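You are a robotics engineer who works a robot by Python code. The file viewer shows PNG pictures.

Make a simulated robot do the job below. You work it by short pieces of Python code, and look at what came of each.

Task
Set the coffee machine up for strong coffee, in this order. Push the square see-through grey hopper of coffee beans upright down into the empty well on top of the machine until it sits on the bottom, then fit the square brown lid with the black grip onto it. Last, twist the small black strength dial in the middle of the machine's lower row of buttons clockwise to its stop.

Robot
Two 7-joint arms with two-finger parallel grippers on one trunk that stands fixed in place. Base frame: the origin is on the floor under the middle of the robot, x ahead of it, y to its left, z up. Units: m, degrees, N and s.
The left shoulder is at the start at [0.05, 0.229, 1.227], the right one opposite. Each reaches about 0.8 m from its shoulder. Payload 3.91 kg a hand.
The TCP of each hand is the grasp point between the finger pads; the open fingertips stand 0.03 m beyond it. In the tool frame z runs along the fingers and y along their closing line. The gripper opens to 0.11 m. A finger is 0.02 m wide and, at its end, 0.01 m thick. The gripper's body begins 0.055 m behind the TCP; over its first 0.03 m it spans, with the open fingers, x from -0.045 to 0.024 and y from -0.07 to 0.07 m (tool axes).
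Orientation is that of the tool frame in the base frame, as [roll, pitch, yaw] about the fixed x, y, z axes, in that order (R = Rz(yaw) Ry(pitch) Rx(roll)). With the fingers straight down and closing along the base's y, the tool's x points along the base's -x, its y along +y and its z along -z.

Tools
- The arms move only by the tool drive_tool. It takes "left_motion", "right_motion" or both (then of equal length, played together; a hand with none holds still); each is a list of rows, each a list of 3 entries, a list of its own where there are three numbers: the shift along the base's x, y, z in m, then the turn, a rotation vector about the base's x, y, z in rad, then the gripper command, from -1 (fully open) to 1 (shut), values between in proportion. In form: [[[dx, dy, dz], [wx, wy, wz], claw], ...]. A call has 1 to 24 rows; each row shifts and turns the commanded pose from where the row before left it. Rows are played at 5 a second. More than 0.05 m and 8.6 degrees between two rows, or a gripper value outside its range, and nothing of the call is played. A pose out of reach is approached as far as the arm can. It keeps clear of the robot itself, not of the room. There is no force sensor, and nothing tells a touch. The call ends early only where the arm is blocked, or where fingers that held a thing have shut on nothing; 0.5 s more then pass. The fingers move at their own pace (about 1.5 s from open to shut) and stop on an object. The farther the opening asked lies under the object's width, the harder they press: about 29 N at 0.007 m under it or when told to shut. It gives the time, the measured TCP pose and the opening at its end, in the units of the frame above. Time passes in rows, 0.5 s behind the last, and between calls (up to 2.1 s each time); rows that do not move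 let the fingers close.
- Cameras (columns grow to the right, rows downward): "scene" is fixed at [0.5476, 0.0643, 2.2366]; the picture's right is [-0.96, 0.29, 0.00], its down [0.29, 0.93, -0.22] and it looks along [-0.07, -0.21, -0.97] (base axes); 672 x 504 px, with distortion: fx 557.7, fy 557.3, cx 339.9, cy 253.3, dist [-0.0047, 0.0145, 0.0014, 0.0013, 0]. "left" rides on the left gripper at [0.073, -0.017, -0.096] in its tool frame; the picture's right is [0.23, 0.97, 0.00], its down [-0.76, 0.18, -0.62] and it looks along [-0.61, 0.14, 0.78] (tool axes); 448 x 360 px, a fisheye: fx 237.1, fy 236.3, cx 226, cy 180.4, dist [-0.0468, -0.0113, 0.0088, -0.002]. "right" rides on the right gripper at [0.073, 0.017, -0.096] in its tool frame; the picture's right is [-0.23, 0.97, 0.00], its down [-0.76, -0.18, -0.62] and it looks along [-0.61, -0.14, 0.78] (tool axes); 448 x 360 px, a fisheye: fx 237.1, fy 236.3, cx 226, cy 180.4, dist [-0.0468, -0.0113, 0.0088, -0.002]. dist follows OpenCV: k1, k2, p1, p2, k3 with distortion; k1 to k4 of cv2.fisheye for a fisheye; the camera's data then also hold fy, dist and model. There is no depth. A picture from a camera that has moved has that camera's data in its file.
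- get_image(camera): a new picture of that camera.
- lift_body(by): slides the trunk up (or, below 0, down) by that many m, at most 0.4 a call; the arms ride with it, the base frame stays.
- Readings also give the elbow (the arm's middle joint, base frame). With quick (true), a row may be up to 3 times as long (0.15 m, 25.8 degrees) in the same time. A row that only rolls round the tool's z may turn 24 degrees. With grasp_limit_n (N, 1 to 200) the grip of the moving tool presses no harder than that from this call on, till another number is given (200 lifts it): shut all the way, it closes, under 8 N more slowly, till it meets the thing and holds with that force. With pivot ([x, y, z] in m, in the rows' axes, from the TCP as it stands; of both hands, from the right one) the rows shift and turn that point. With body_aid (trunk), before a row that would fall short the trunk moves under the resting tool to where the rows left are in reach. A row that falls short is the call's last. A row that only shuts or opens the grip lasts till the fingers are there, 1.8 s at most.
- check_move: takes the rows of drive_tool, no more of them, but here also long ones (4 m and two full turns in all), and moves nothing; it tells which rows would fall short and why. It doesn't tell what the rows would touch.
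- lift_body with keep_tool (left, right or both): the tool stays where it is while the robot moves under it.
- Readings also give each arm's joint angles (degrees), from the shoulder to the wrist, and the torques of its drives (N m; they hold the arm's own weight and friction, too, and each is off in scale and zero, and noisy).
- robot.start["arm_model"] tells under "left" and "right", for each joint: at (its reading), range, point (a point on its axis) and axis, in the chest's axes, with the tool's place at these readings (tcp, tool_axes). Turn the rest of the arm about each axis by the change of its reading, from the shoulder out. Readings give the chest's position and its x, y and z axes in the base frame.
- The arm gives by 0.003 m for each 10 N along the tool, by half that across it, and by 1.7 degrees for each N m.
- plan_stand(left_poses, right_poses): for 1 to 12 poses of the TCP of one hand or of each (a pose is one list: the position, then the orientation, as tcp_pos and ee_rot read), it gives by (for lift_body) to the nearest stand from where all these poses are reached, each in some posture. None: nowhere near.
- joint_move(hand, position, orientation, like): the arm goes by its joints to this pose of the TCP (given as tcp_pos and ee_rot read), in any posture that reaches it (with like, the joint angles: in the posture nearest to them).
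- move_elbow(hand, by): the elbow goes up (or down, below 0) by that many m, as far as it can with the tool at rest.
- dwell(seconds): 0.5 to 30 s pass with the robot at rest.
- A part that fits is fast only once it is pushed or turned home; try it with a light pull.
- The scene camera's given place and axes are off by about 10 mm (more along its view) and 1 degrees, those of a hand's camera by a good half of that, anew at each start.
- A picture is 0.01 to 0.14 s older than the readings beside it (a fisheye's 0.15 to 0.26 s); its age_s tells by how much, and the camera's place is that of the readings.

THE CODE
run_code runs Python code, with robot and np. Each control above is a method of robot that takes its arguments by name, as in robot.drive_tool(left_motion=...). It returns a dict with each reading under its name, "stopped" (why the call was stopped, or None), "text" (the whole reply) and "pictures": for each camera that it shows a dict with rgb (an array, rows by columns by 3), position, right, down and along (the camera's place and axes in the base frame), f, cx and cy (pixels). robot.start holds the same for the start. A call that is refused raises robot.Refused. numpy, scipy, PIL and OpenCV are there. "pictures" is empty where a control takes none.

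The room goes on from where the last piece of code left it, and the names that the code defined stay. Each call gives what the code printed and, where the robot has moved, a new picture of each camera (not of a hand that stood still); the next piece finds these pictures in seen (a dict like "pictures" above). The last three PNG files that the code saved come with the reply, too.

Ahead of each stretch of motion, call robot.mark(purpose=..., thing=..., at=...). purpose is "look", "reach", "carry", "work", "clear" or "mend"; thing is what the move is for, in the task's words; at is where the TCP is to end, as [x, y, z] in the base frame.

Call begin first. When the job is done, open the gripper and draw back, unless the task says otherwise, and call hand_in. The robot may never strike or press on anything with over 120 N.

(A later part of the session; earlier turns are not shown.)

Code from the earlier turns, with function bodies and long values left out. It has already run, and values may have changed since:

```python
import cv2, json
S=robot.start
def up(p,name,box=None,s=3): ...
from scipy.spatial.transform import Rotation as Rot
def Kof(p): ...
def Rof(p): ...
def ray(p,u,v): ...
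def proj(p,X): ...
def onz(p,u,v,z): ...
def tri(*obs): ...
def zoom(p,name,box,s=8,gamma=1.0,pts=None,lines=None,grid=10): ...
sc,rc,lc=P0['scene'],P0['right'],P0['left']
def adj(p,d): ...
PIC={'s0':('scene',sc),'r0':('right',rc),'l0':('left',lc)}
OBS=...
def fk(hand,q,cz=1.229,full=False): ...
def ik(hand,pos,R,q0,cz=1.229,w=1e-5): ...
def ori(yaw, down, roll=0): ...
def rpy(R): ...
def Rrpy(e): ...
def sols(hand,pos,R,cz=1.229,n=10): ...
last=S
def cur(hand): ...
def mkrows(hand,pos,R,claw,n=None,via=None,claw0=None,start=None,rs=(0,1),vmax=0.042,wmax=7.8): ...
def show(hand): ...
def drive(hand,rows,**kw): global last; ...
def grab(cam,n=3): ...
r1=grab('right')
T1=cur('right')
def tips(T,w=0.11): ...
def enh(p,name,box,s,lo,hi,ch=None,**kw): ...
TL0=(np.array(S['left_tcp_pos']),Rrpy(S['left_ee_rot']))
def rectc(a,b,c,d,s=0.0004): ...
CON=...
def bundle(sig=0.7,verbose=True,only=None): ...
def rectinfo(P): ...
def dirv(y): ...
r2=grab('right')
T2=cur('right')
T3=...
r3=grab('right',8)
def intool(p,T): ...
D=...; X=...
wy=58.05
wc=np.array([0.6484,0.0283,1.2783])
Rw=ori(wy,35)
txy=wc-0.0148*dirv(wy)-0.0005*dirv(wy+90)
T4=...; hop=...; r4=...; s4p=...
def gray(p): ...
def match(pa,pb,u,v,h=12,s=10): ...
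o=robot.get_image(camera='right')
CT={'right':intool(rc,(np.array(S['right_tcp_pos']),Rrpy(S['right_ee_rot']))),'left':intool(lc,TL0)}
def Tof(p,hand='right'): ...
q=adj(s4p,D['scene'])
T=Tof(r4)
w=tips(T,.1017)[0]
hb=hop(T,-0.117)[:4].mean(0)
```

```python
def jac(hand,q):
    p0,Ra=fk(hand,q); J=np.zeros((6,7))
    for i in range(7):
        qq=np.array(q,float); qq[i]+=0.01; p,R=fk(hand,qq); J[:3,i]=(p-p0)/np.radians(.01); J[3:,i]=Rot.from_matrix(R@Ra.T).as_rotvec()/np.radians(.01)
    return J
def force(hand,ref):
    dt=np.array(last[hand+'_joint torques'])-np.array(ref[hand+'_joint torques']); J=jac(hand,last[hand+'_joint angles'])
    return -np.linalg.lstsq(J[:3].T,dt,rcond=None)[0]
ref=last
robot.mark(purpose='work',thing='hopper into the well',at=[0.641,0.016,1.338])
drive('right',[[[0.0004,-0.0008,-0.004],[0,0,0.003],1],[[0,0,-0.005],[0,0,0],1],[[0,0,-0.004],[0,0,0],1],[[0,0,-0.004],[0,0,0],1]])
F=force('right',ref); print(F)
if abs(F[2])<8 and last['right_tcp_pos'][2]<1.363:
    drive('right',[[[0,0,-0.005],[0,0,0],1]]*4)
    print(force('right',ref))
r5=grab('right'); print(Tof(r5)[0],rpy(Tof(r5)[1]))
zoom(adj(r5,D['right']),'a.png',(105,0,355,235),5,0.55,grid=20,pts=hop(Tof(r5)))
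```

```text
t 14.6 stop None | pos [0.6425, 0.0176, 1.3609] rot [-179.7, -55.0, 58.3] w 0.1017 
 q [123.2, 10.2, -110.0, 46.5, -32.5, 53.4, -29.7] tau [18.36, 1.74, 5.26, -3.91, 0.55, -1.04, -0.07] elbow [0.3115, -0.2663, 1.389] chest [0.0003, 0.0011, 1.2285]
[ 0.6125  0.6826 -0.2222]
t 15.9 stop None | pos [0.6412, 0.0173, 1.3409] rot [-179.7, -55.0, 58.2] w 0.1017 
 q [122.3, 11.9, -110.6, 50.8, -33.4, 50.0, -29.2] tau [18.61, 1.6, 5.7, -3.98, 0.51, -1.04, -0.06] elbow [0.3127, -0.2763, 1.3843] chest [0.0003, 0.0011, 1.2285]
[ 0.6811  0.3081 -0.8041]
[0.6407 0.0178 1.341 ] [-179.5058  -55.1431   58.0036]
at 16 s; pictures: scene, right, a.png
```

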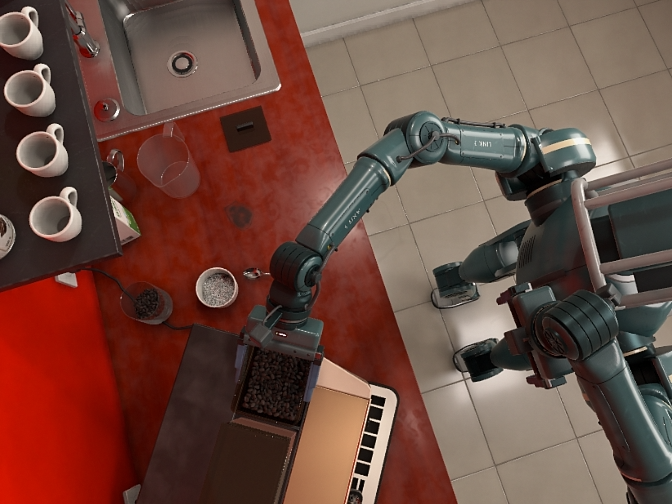

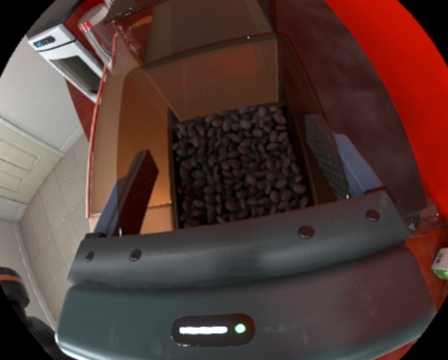

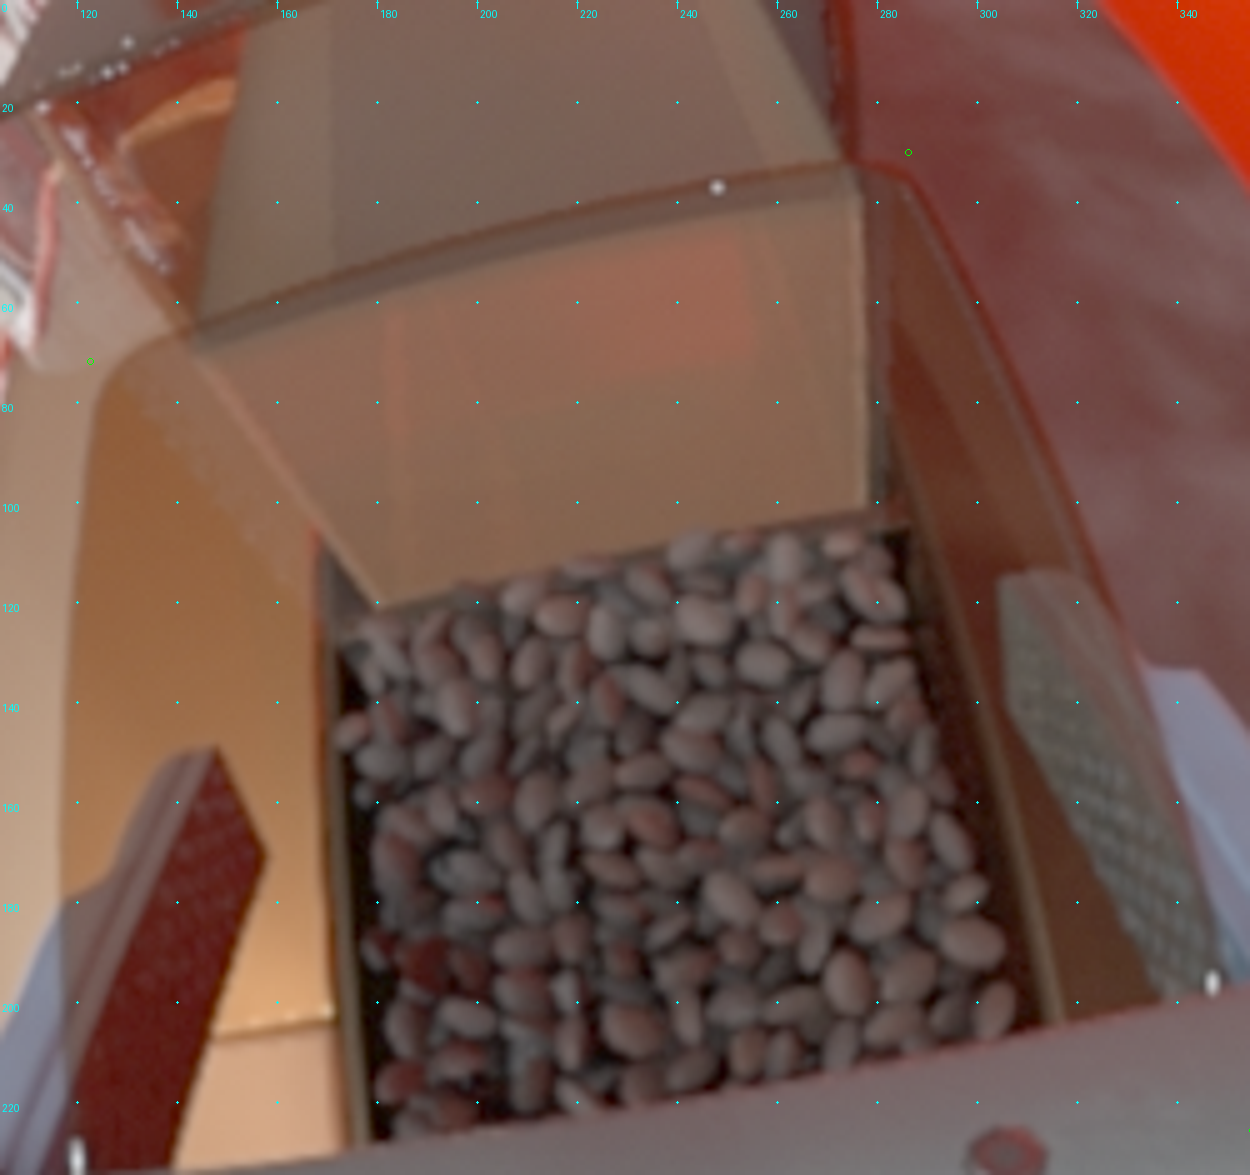

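```python
ref=last
drive('right',[[[0,0,-0.003],[0,0,0],1],[[0,0,-0.0025],[0,0,0],1],[[0,0,-0.002],[0,0,0],1]])
print(force('right',ref))
r6=grab('right'); print(Tof(r6)[0],rpy(Tof(r6)[1]))
zoom(adj(r6,D['right']),'a.png',(105,0,355,235),5,0.55,grid=20,pts=hop(Tof(r6)))
```

```text
t 16.8 stop None | pos [0.6424, 0.0176, 1.3354] rot [-179.9, -54.9, 58.6] w 0.1017 
 q [122.0, 12.4, -110.7, 52.0, -33.8, 49.1, -29.1] tau [15.5, 1.33, 4.27, -3.4, 0.27, -0.55, 0.02] elbow [0.3127, -0.278, 1.3805] chest [0.0, 0.0012, 1.2286]
[-1.7626 -0.2291  4.5627]
[0.64   0.0175 1.3355] [-179.912   -55.0773   58.5304]
at 17 s; pictures: scene, right, a.png
```

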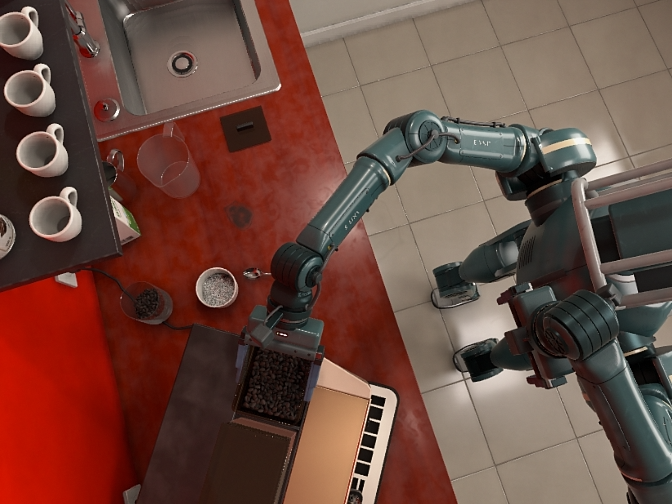

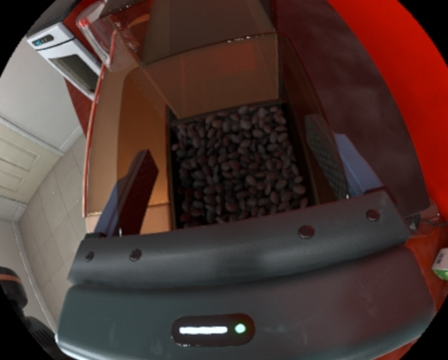

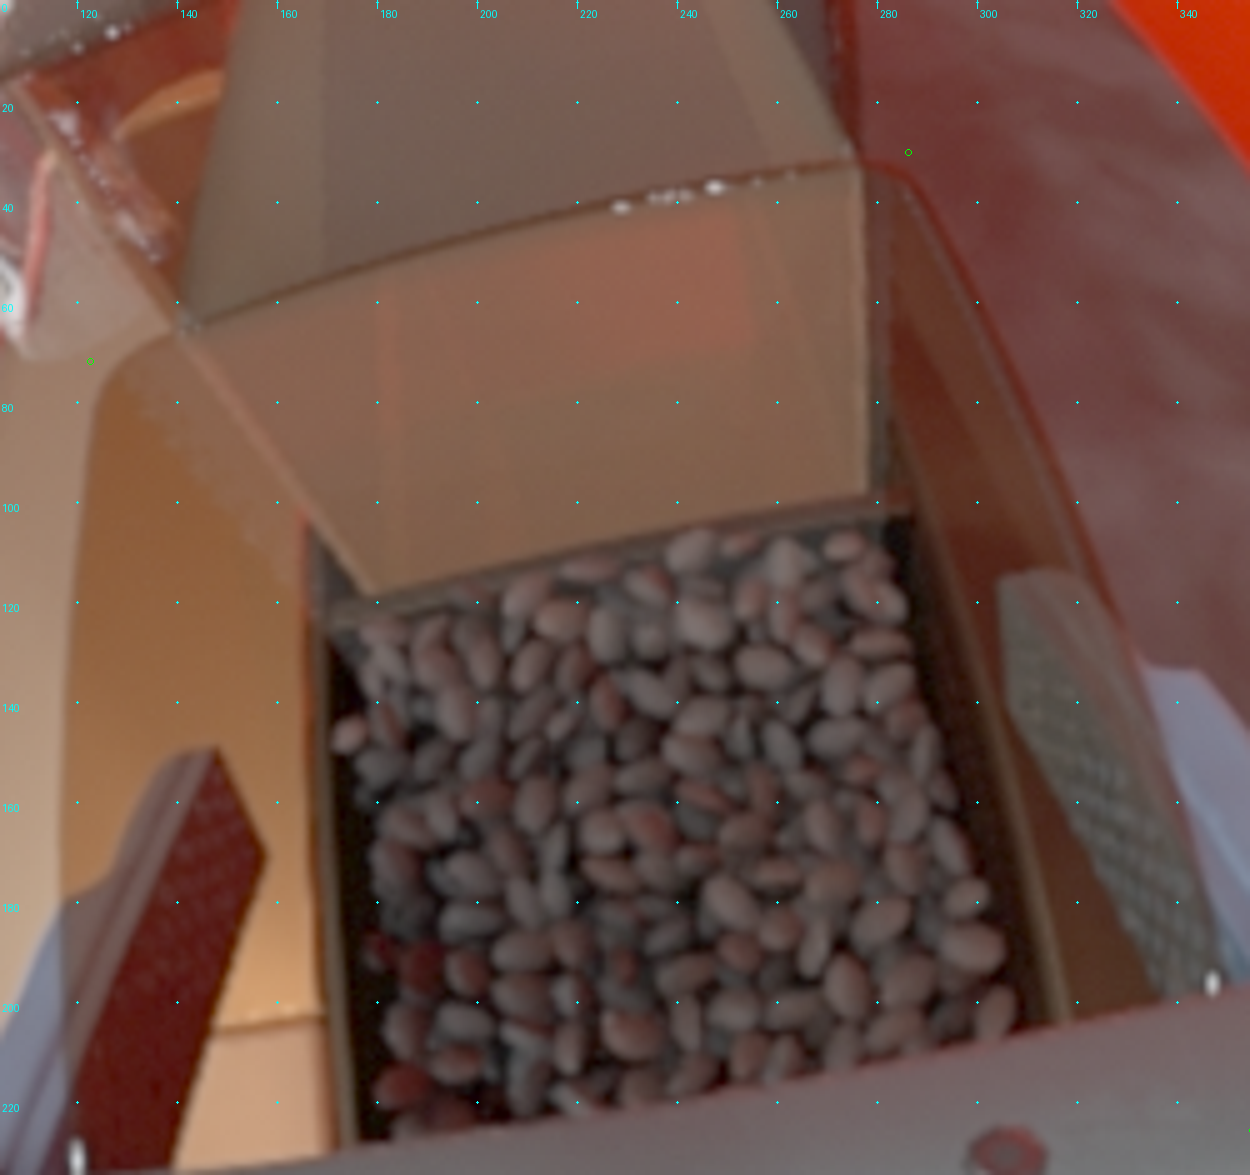

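```python
drive('right',[[[0,0,-0.002],[0,0,0],1]]*3)
print(force('right',ref))
r7=grab('right'); print(Tof(r7)[0],rpy(Tof(r7)[1]))
for uv in [(165,203),(172,118),(283,102),(140,62),(200,45),(290,45),(240,160)]: print(uv,match(r6,r7,*uv,h=9,s=6).round(2))
zoom(adj(r7,D['right']),'a.png',(105,0,355,235),5,0.55,grid=20,pts=hop(Tof(r7)))
```

```text
t 17.6 stop None | pos [0.6408, 0.0165, 1.3353] rot [-179.9, -55.4, 58.3] w 0.1017 
 q [122.0, 12.8, -110.7, 52.6, -34.0, 48.6, -28.9] tau [8.94, -0.92, 0.82, -0.15, -0.31, 1.15, -0.05] elbow [0.3126, -0.2778, 1.3833] chest [-0.0009, 0.0009, 1.2284]
[-0.6256 -1.1417 15.9189]
[0.6394 0.0162 1.3344] [-179.9485  -55.412    58.2378]
(165, 203) [ 0.1  -1.27  0.98]
(172, 118) [ 0.   -0.95  0.98]
(283, 102) [-0.08 -0.97  0.97]
(140, 62) [ 0.8  -0.39  0.88]
(200, 45) [ 2.31 -0.97  0.97]
(290, 45) [-0.01 -0.02  0.97]
(240, 160) [ 0.34 -0.86  0.88]
at 18 s; pictures: scene, a.png
```

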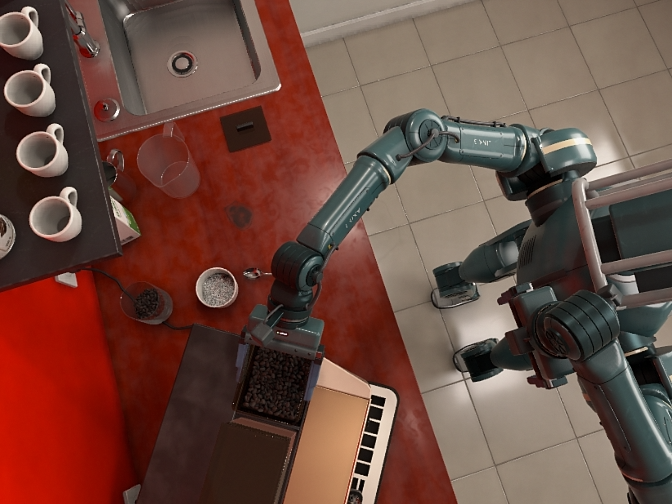

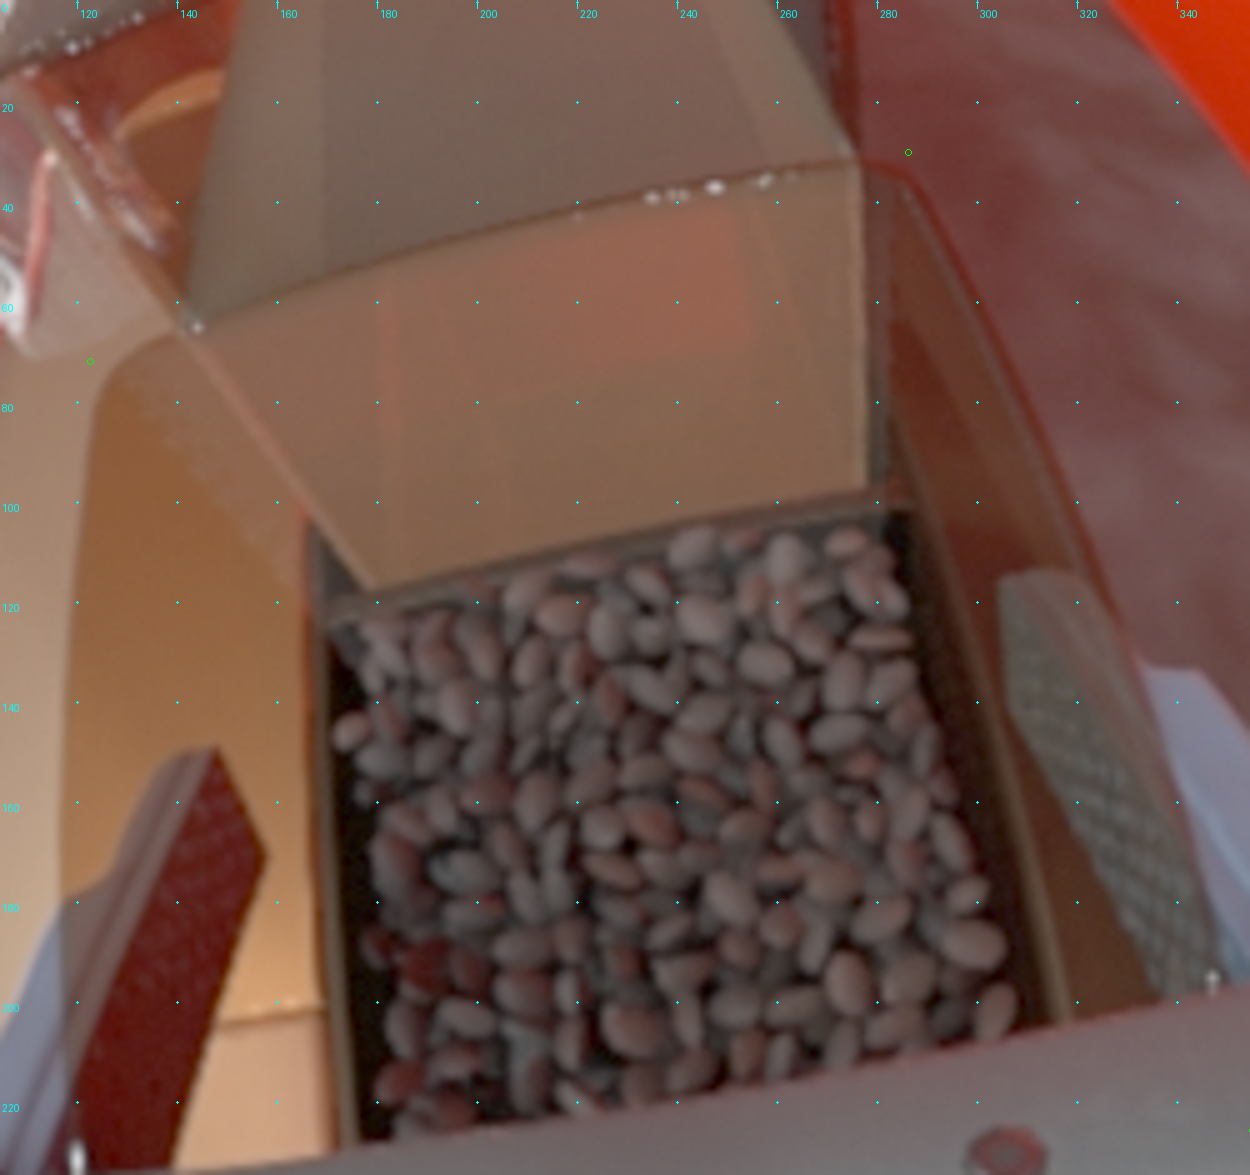

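```python
drive('right',[[[0,0,-0.002],[0,0,0],1]]*3)
print(force('right',ref)); r8=grab('right'); print(Tof(r8)[0],rpy(Tof(r8)[1]))
robot.mark(purpose='work',thing='hopper: light pull to check the fit',at=[0.641,0.017,1.338])
drive('right',[[[0,0,0.006],[0,0,0],1],[[0,0,0.006],[0,0,0],1],[[0,0,0.0035],[0,0,0],1],[[0,0,0.002],[0,0,0],1]])
print(force('right',ref)); r9=grab('right'); print(Tof(r9)[0],rpy(Tof(r9)[1]))
for uv in [(165,203),(172,118),(283,102),(120,30),(290,45)]: print(uv,match(r6,r8,*uv,h=9,s=6).round(2),match(r6,r9,*uv,h=9,s=6).round(2),match(r6,r5,*uv,h=9,s=8).round(2))
```

```text
t 18.6 stop None | pos [0.6406, 0.0172, 1.3355] rot [179.8, -55.5, 58.4] w 0.1016 
 q [122.1, 13.1, -110.7, 53.3, -34.2, 47.9, -28.8] tau [5.25, -1.88, -1.5, 2.23, -0.45, 2.5, 0.01] elbow [0.3153, -0.2825, 1.3838] chest [-0.0011, 0.0009, 1.2283]
[ 2.796   0.0823 22.9588]
[0.639  0.0159 1.3352] [179.6764 -55.7382  58.5476]
t 19.7 stop None | pos [0.6429, 0.0158, 1.3385] rot [-179.6, -55.0, 58.3] w 0.1016 
 q [121.9, 12.0, -110.1, 50.7, -34.0, 50.2, -29.2] tau [19.16, 0.52, 5.71, -3.69, 0.53, -1.13, -0.03] elbow [0.3135, -0.2734, 1.3833] chest [-0.0004, 0.0004, 1.2278]
[-0.1509 -1.6983 -0.4095]
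[0.6432 0.0156 1.3384] [-179.6227  -54.9889   58.1907]
(165, 203) [-0.12 -1.42  0.95] [-0.73 -0.97  0.93] [2.7  0.91 0.92]
(172, 118) [-0.18 -0.7   0.95] [-1.   -0.74  0.93] [1.74 2.4  0.93]
(283, 102) [-0.39 -0.59  0.85] [-0.39 -1.21  0.82] [0.28 1.77 0.82]
(120, 30) [ 0.72 -0.24  0.72] [-0.54  0.2   0.87] [1.53 2.99 0.81]
(290, 45) [ 0.21 -0.27  0.86] [2.88 5.16 0.79] [-0.01  0.05  0.94]
at 20 s; pictures: scene, right
```

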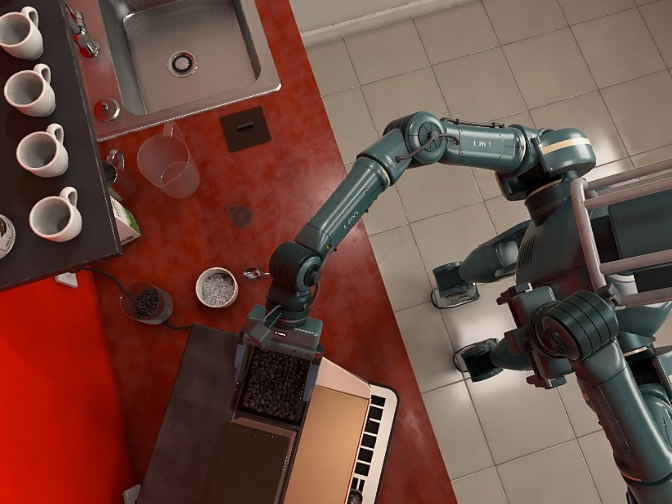

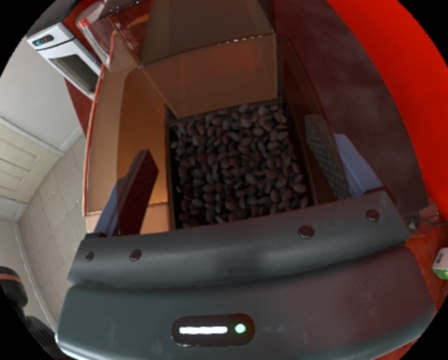

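```python
robot.mark(purpose='work',thing='hopper onto the bottom of the well',at=[0.642,0.016,1.335])
drive('right',[[[-0.0005,0,-0.003],[0,0,0],1],[[0,0,-0.003],[0,0,0],1]])
F=force('right',ref); print(F)
r10=grab('right'); T10=Tof(r10); print(T10[0],rpy(T10[1]))
if F[2]>3 and last['right_tcp_pos'][2]<1.337:
    back=cur('right')[0]-0.12*Rw[:,2]
    robot.mark(purpose='clear',thing='hopper of coffee beans',at=back.tolist())
    drive('right',[[[0,0,0],[0,0,0],-1]]+mkrows('right',back,None,-1,n=6))
    r11=grab('right',6); s11=grab('scene',6); T11=Tof(r11)
    zoom(adj(r11,D['right']),'a.png',(130,0,335,200),6,0.5,grid=10,pts=hop(T10))
    zoom(adj(s11,D['scene']),'b.png',(215,320,335,445),9,0.5,pts=hop(T10))
```

```text
t 20.4 stop None | pos [0.6414, 0.0179, 1.3366] rot [179.8, -55.6, 58.7] w 0.1016 
 q [121.8, 12.9, -110.2, 52.6, -34.3, 48.5, -29.1] tau [16.1, 0.91, 4.67, -2.8, 0.3, -0.73, 0.06] elbow [0.3135, -0.2806, 1.3812] chest [-0.0009, 0.0004, 1.2279]
[-0.3239 -0.6997  3.971 ]
[0.6395 0.0167 1.3336] [179.8775 -55.5862  58.7045]
t 22.5 stop None | pos [0.5886, -0.0667, 1.4038] rot [179.6, -55.1, 58.8] w 0.1099 
 q [132.7, 26.5, -111.0, 64.0, -33.2, 55.8, -27.2] tau [14.45, -0.99, 5.1, -2.93, 0.24, -0.66, -0.06] elbow [0.266, -0.3492, 1.4171] chest [-0.0005, -0.0004, 1.2288]
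at 23 s; pictures: scene, right, a.png, b.png
```

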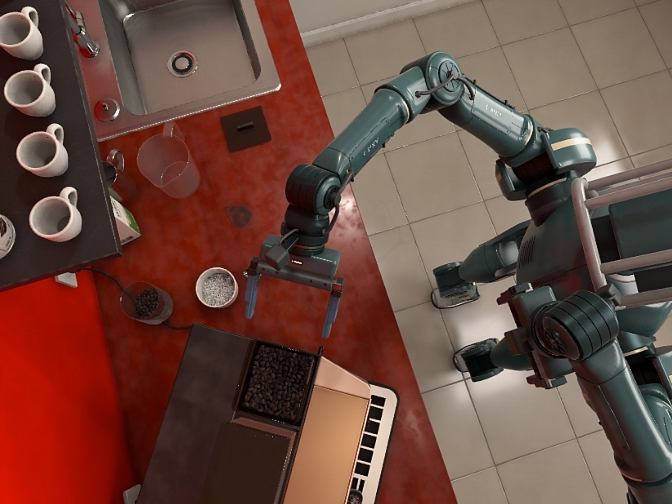

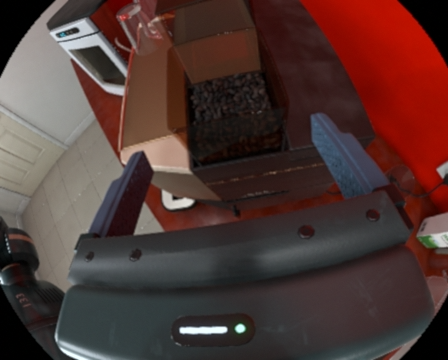

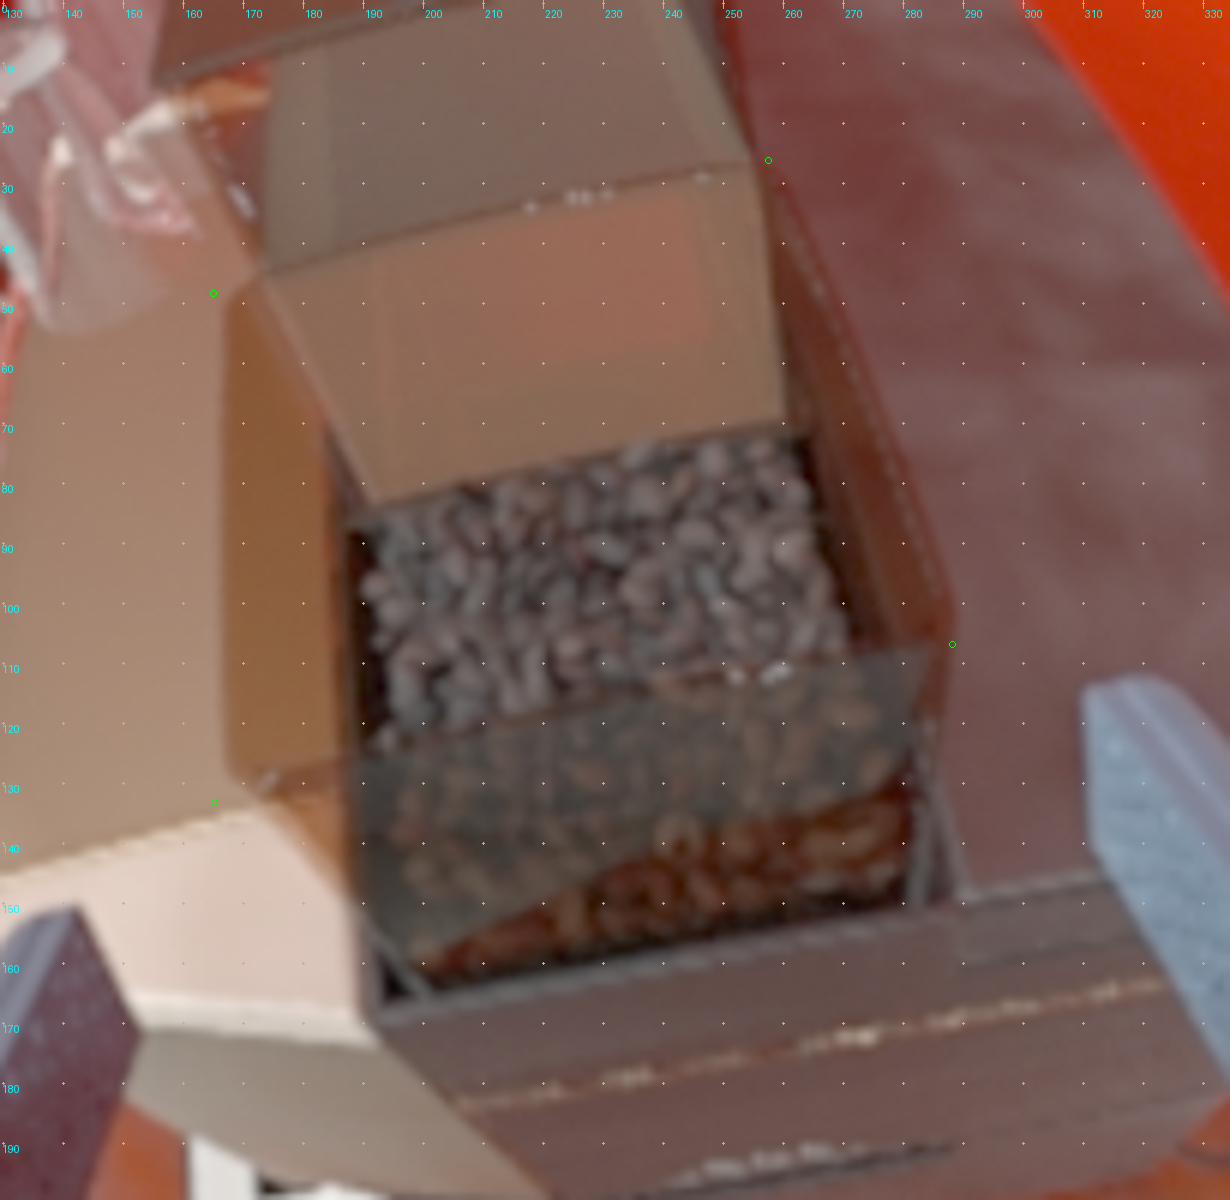

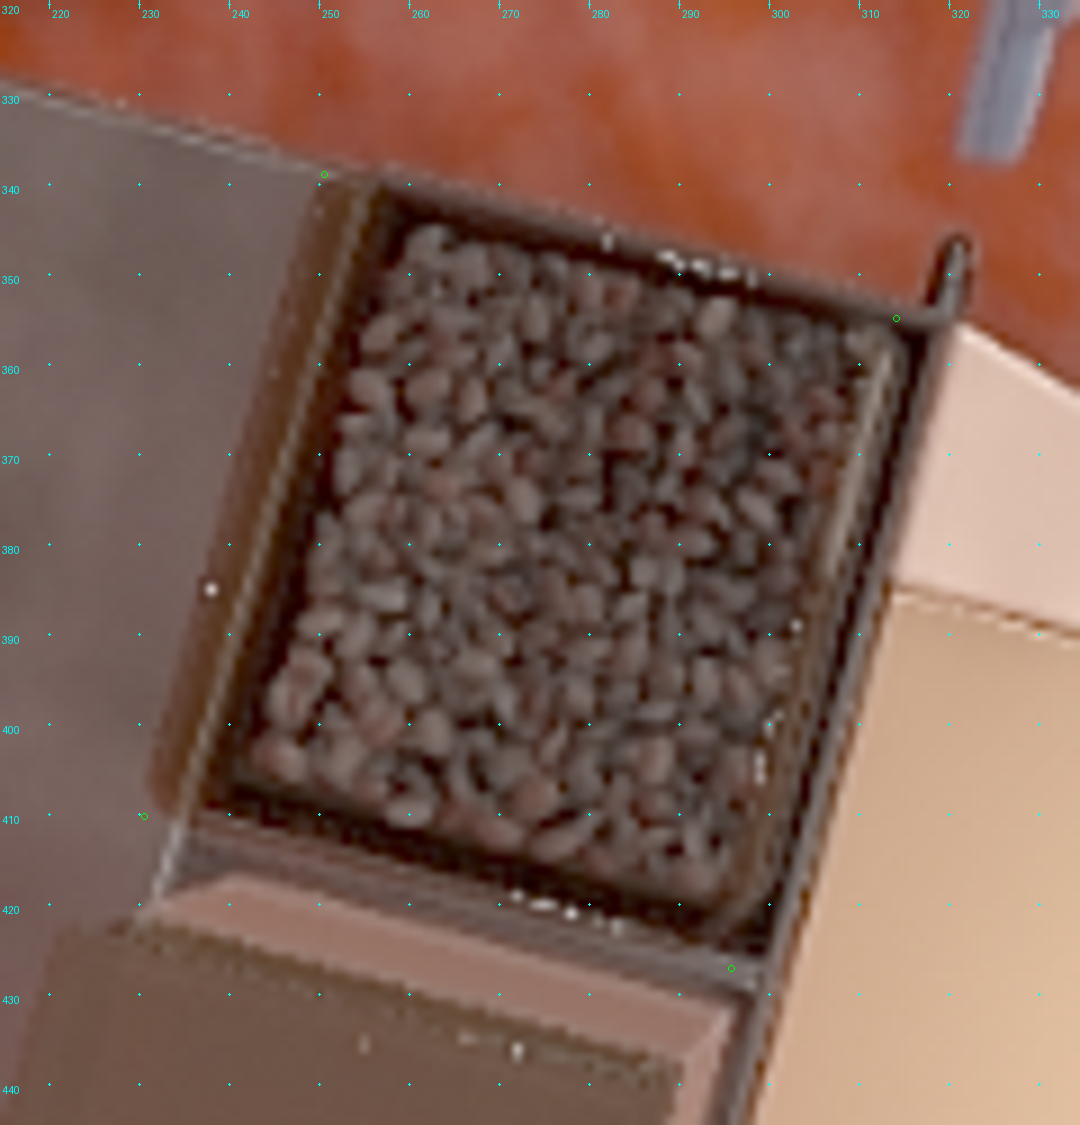

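```python
PIC['r11']=('right',r11)
OBS.update({'gA':[('s0',250.3,338.7),('r11',289.3,105.5)],'gB':[('s0',314.3,355.3),('r11',166.7,130.3)],'gC':[('s0',295.7,426),('r11',167,47)],'gD':[('s0',229.7,409),('r11',257,25.3)]})
CON.append(rectc('gA','gB','gC','gD'))
Rl=ori(0.1,35); lg=np.array([0.578,-0.6147,0.948]); prel=lg-0.075*Rl[:,2]+[0,0,0.025]
p0=cur('right')[0]
rows=mkrows('right',prel,Rl,0.2,claw0=-1,via=[p0+[-0.07,-0.16,0.0],prel+[-0.05,0,0.12]],vmax=0.046)
ck=robot.check_move(right_motion=rows[:23]+[[(lg-prel+np.sum([r[0] for r in rows[23:]]+[[0,0,0]],0)).tolist(),[0,0,0],0.2]])['text']; print(len(rows),ck)
if 'every row is in reach' in ck and len(rows)<=24:
    robot.mark(purpose='reach',thing='brown lid with the black grip',at=prel.tolist())
    drive('right',rows)
    r12=grab('right',6); s12=grab('scene'); T12=Tof(r12); print(T12[0],prel)
    zoom(adj(r12,D['right']),'a.png',(130,20,350,220),6,0.55,pts=[X[k] for k in('L1','L2','L3','L4')])
```

```text
26 every row is in reach
at 23 s; pictures: scene
```

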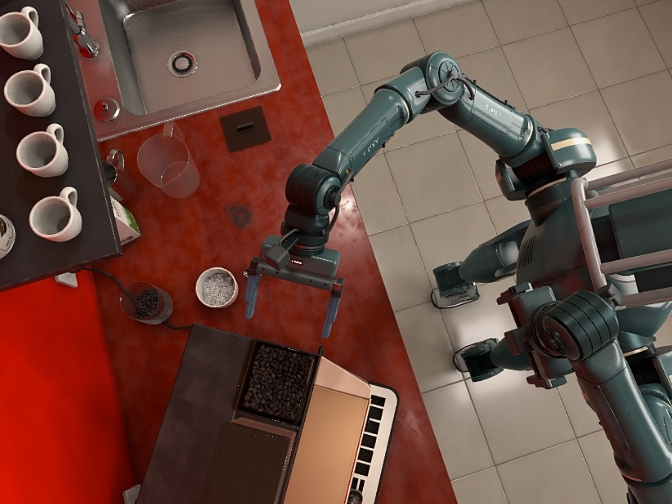

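```python
rows=mkrows('right',prel,Rl,0.2,claw0=-1,via=[p0+[-0.07,-0.22,-0.02],prel+[-0.05,0.03,0.17]],vmax=0.048)
ck=robot.check_move(right_motion=rows)['text']; print(len(rows),ck)
if 'every row is in reach' in ck:
    robot.mark(purpose='reach',thing='brown lid with the black grip',at=prel.tolist())
    drive('right',rows)
    r12=grab('right',6); s12=grab('scene'); T12=Tof(r12); print(T12[0],prel)
    zoom(adj(r12,D['right']),'a.png',(130,20,350,220),6,0.55,pts=[X[k] for k in('L1','L2','L3','L4')])
```

```text
23 every row is in reach
t 27.7 stop None | pos [0.5169, -0.6129, 1.0162] rot [-179.4, -55.3, -0.2] w 0.0438 
 q [111.1, 86.1, -132.2, 76.1, -49.1, 18.1, -39.4] tau [7.57, -5.77, 6.58, -0.95, 0.23, -0.72, -0.05] elbow [0.0901, -0.5367, 1.2245] chest [0.0003, 0.001, 1.2256]
[ 0.5155 -0.6142  1.0171] [ 0.5166 -0.6148  1.016 ]
at 28 s; pictures: scene, right, a.png
```

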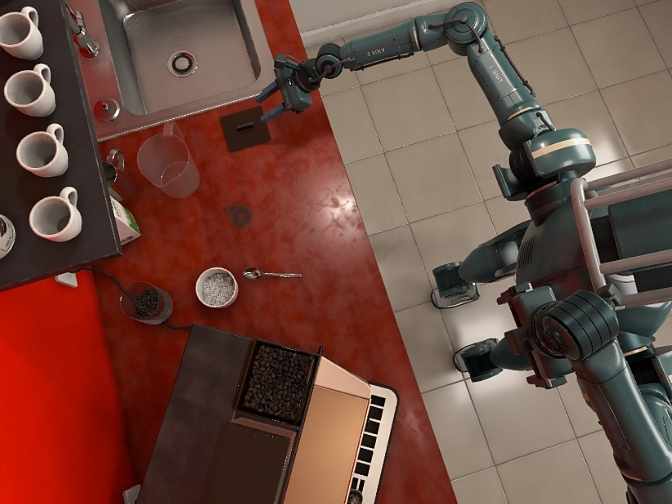

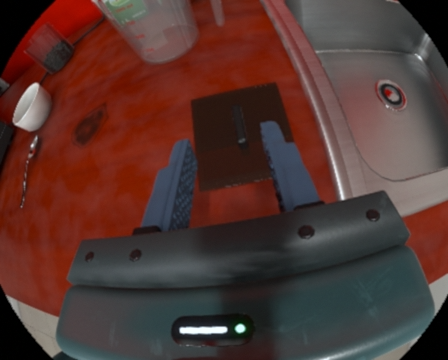

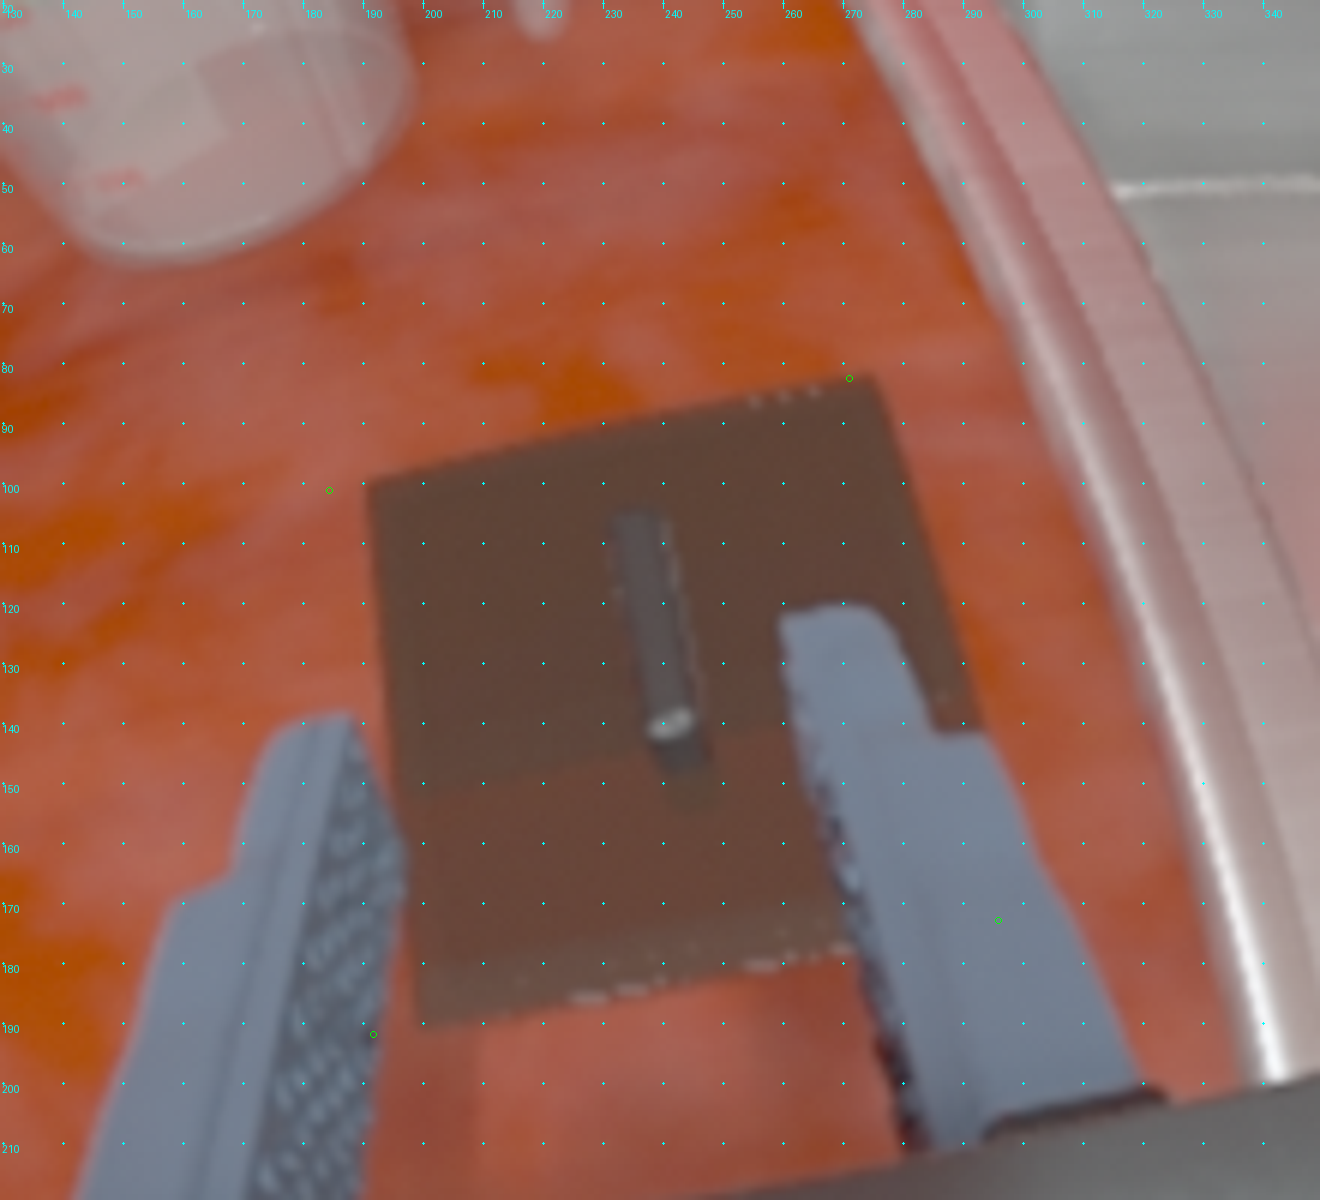

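```python
PIC['r12']=('right',r12)
OBS['L3'].append(('r12',190.3,99.5));OBS['L4'].append(('r12',275.3,81.3));OBS['L2'].append(('r12',198.7,191.5))
OBS['spe'].append(('r12',20.5,208.3))
OBS.update({'gf':[('r12',236,104.3),('s0',235.8,126.3)],'gn':[('r12',241.3,140.3),('s0',252.6,122.5)],'gnb':[('r12',240,149.5),('s0',253.3,127.3)],'drain':[('r12',391,95),('s0',182,63.5),('r0',92.3,184.3)]})
D,X=bundle(only=['L1','L2','L3','L4','gf','gn','gnb','drain','spe','stain','gA','gB','gC','gD','wfb'])
rectinfo([X[k] for k in('L4','L1','L2','L3')]); rectinfo([X[k] for k in('gA','gB','gC','gD')])
zoom(adj(r12,D['right']),'a.png',(170,70,310,200),8,0.55,pts=list(tips(T12,0.0438))+[X[k] for k in('L1','L2','L3','L4')])
zoom(adj(s12,D['scene']),'b.png',(210,70,310,165),10,0.55,pts=list(tips(T12,0.0438))+[X[k] for k in('L1','L2','L3','L4')])
```

```text
scene [-0.0004 -0.0055 -0.0033 -0.0011 -0.0008  0.0075]
right [-0.0007  0.0017 -0.0031 -0.0123  0.0072  0.0101]
left [ 0.0014  0.0043  0.0068  0.0029  0.0012 -0.0018]
stain [ 0.6654 -0.3988  0.9091] sd [0.0022 0.0012 0.0021] [('s0', [1.9, 0.1]), ('r0', [-0.7, -0.5]), ('l0', [0.8, 1.0]), ('r1', [1.3, -0.2])]
L1 [ 0.5366 -0.6722  0.9113] sd [0.0011 0.0012 0.0017] [('s0', [-0.0, -0.1]), ('l0', [-0.6, -0.5]), ('r0', [-0.2, 0.0])]
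L2 [ 0.5364 -0.5688  0.9112] sd [0.0008 0.0007 0.0017] [('s0', [0.1, 0.4]), ('l0', [-0.7, -0.5]), ('r12', [-0.1, -0.3])]
L3 [ 0.65   -0.5687  0.9113] sd [0.0013 0.0008 0.0017] [('s0', [-0.8, -0.6]), ('l0', [-0.2, -0.3]), ('r12', [-0.2, 0.3])]
L4 [ 0.6502 -0.6722  0.9113] sd [0.0014 0.0009 0.0017] [('s0', [-0.9, 0.2]), ('l0', [-0.2, 0.3]), ('r12', [-0.2, 0.6])]
spe [ 0.5637 -0.2061  0.9103] sd [0.0011 0.0013 0.0019] [('s0', [0.3, 0.3]), ('r1', [-0.1, 0.6]), ('r12', [-0.6, -0.7])]
wfb [0.7261 0.0478 1.2479] sd [0.0013 0.0013 0.002 ] [('s0', [0.3, -0.2]), ('r3', [0.2, -0.5])]
gA [ 0.6633 -0.044   1.3611] sd [0.0008 0.0007 0.0013] [('s0', [-0.0, -0.1]), ('r11', [-0.4, -0.6])]
gB [0.5767 0.0095 1.3611] sd [0.0005 0.001  0.0013] [('s0', [-1.2, -0.5]), ('r11', [-0.4, 0.5])]
gC [0.6344 0.103  1.3611] sd [0.0008 0.0013 0.0013] [('s0', [-1.0, 0.4]), ('r11', [-0.5, 0.3])]
gD [0.7208 0.0497 1.3612] sd [0.0011 0.0011 0.0013] [('s0', [0.6, 0.3]), ('r11', [1.2, 0.4])]
gf [ 0.6131 -0.6223  0.9331] sd [0.0018 0.0007 0.0027] [('r12', [-0.1, 0.1]), ('s0', [-0.2, -0.1])]
gn [ 0.5713 -0.6207  0.9332] sd [0.0016 0.0007 0.0032] [('r12', [-0.1, 0.3]), ('s0', [-1.0, -0.4])]
gnb [ 0.5718 -0.6168  0.9118] sd [0.0014 0.0007 0.0032] [('r12', [-0.0, 0.1]), ('s0', [-0.2, -0.1])]
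drain [ 0.7242 -0.9751  0.732 ] sd [0.003  0.0048 0.006 ] [('r12', [-0.1, 0.0]), ('s0', [0.0, -0.1]), ('r0', [0.2, -0.0])]
[('r1', [0.2, -0.8]), ('r1', [0.9, 0.1]), ('r1', [-0.1, -0.2]), ('r1', [-0.6, -0.6]), ('l0', [0.1, -0.7]), ('l0', [0.2, 1.0]), ('l0', [-0.1, -0.8]), ('l0', [-0.4, 0.9]), ('s1', [0.1, -0.1]), ('s1', [0.1, 0.0]), ('s2', [0.0, -0.3]), ('s2', [0.4, -0.5]), ('s3', [-0.1, -0.9])]
centre [ 0.5933 -0.6205  0.9113] sides 0.1136 0.1034 yaws [ 0.0465 90.0711]
centre [0.6488 0.0296 1.3611] sides 0.1016 0.1099 yaws [-31.6773  58.3921]
at 28 s; pictures: a.png, b.png
```

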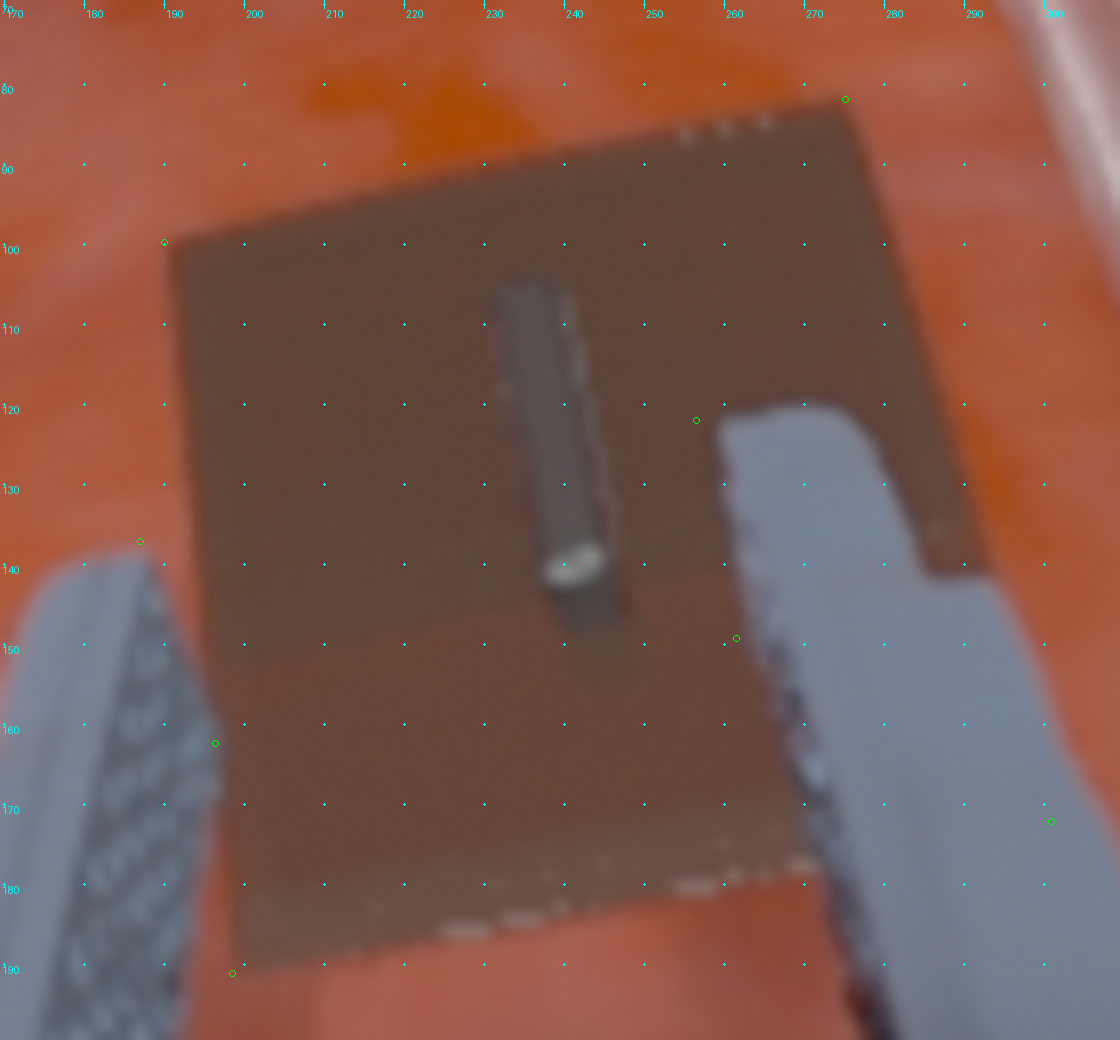

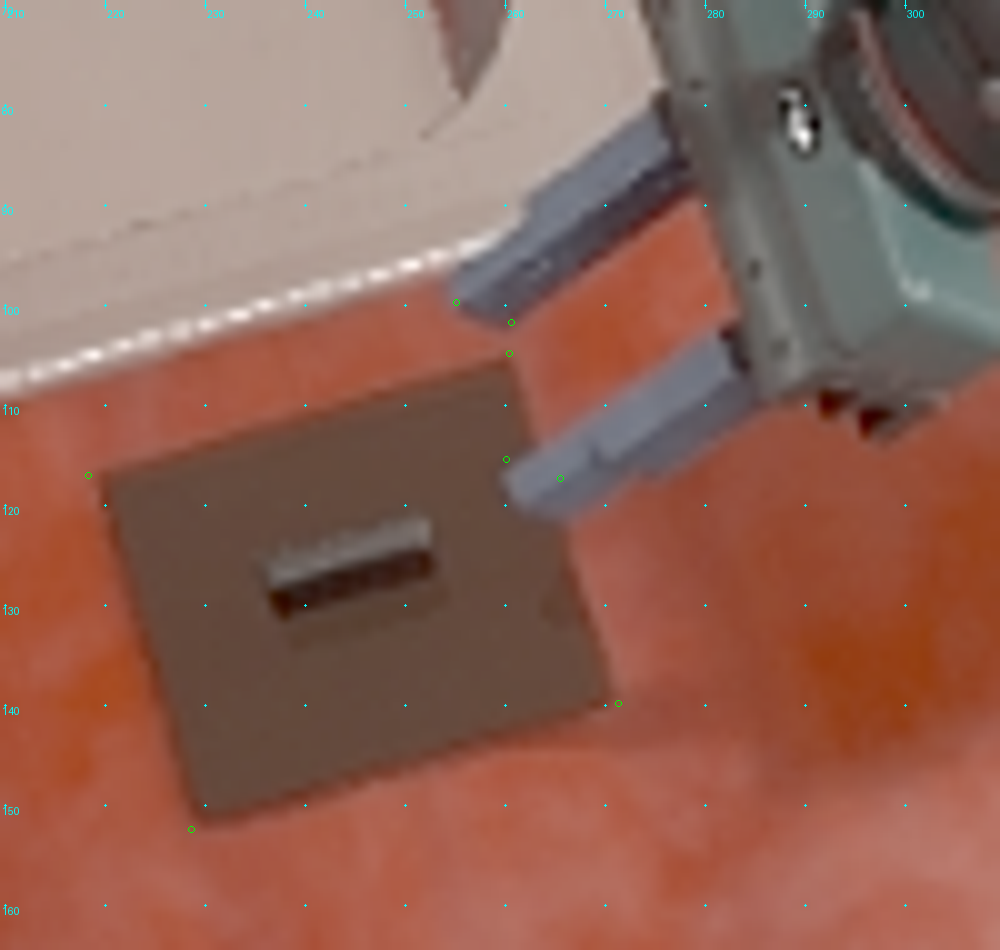

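```python
lg=np.array([0.5778,-0.6206,0.945]); Rl=ori(0.05,35)
st=((T12[0]+cur('right')[0])/2+[0.0004,0,-0.0003],Rot.from_matrix([T12[1],cur('right')[1]]).mean().as_matrix())
rows=mkrows('right',lg,Rl,0.5,claw0=0.2,n=7,via=[lg+[-0.015,0,0.03]],start=st)
robot.mark(purpose='reach',thing='brown lid with the black grip',at=lg.tolist())
drive('right',rows)
r13=grab('right',6); T13=Tof(r13); print(T13[0],rpy(T13[1]))
zoom(adj(r13,D['right']),'a.png',(150,60,340,230),7,0.55,pts=list(tips(T13,last['right_grip_width']))+[X[k] for k in('L1','L2','L3','L4','gf','gn')])
```

```text
t 29.6 stop None | pos [0.5785, -0.6216, 0.9438] rot [-179.7, -54.8, -0.2] w 0.0276 
 q [75.8, 68.0, -108.6, 50.6, -10.9, 19.2, -72.7] tau [11.9, 3.29, 4.48, -1.37, 0.19, -0.38, 0.02] elbow [0.1777, -0.5098, 1.1857] chest [0.0004, 0.0009, 1.2256]
[ 0.5785 -0.6216  0.9439] [-179.7464  -54.9866   -0.1782]
at 30 s; pictures: scene, right, a.png
```

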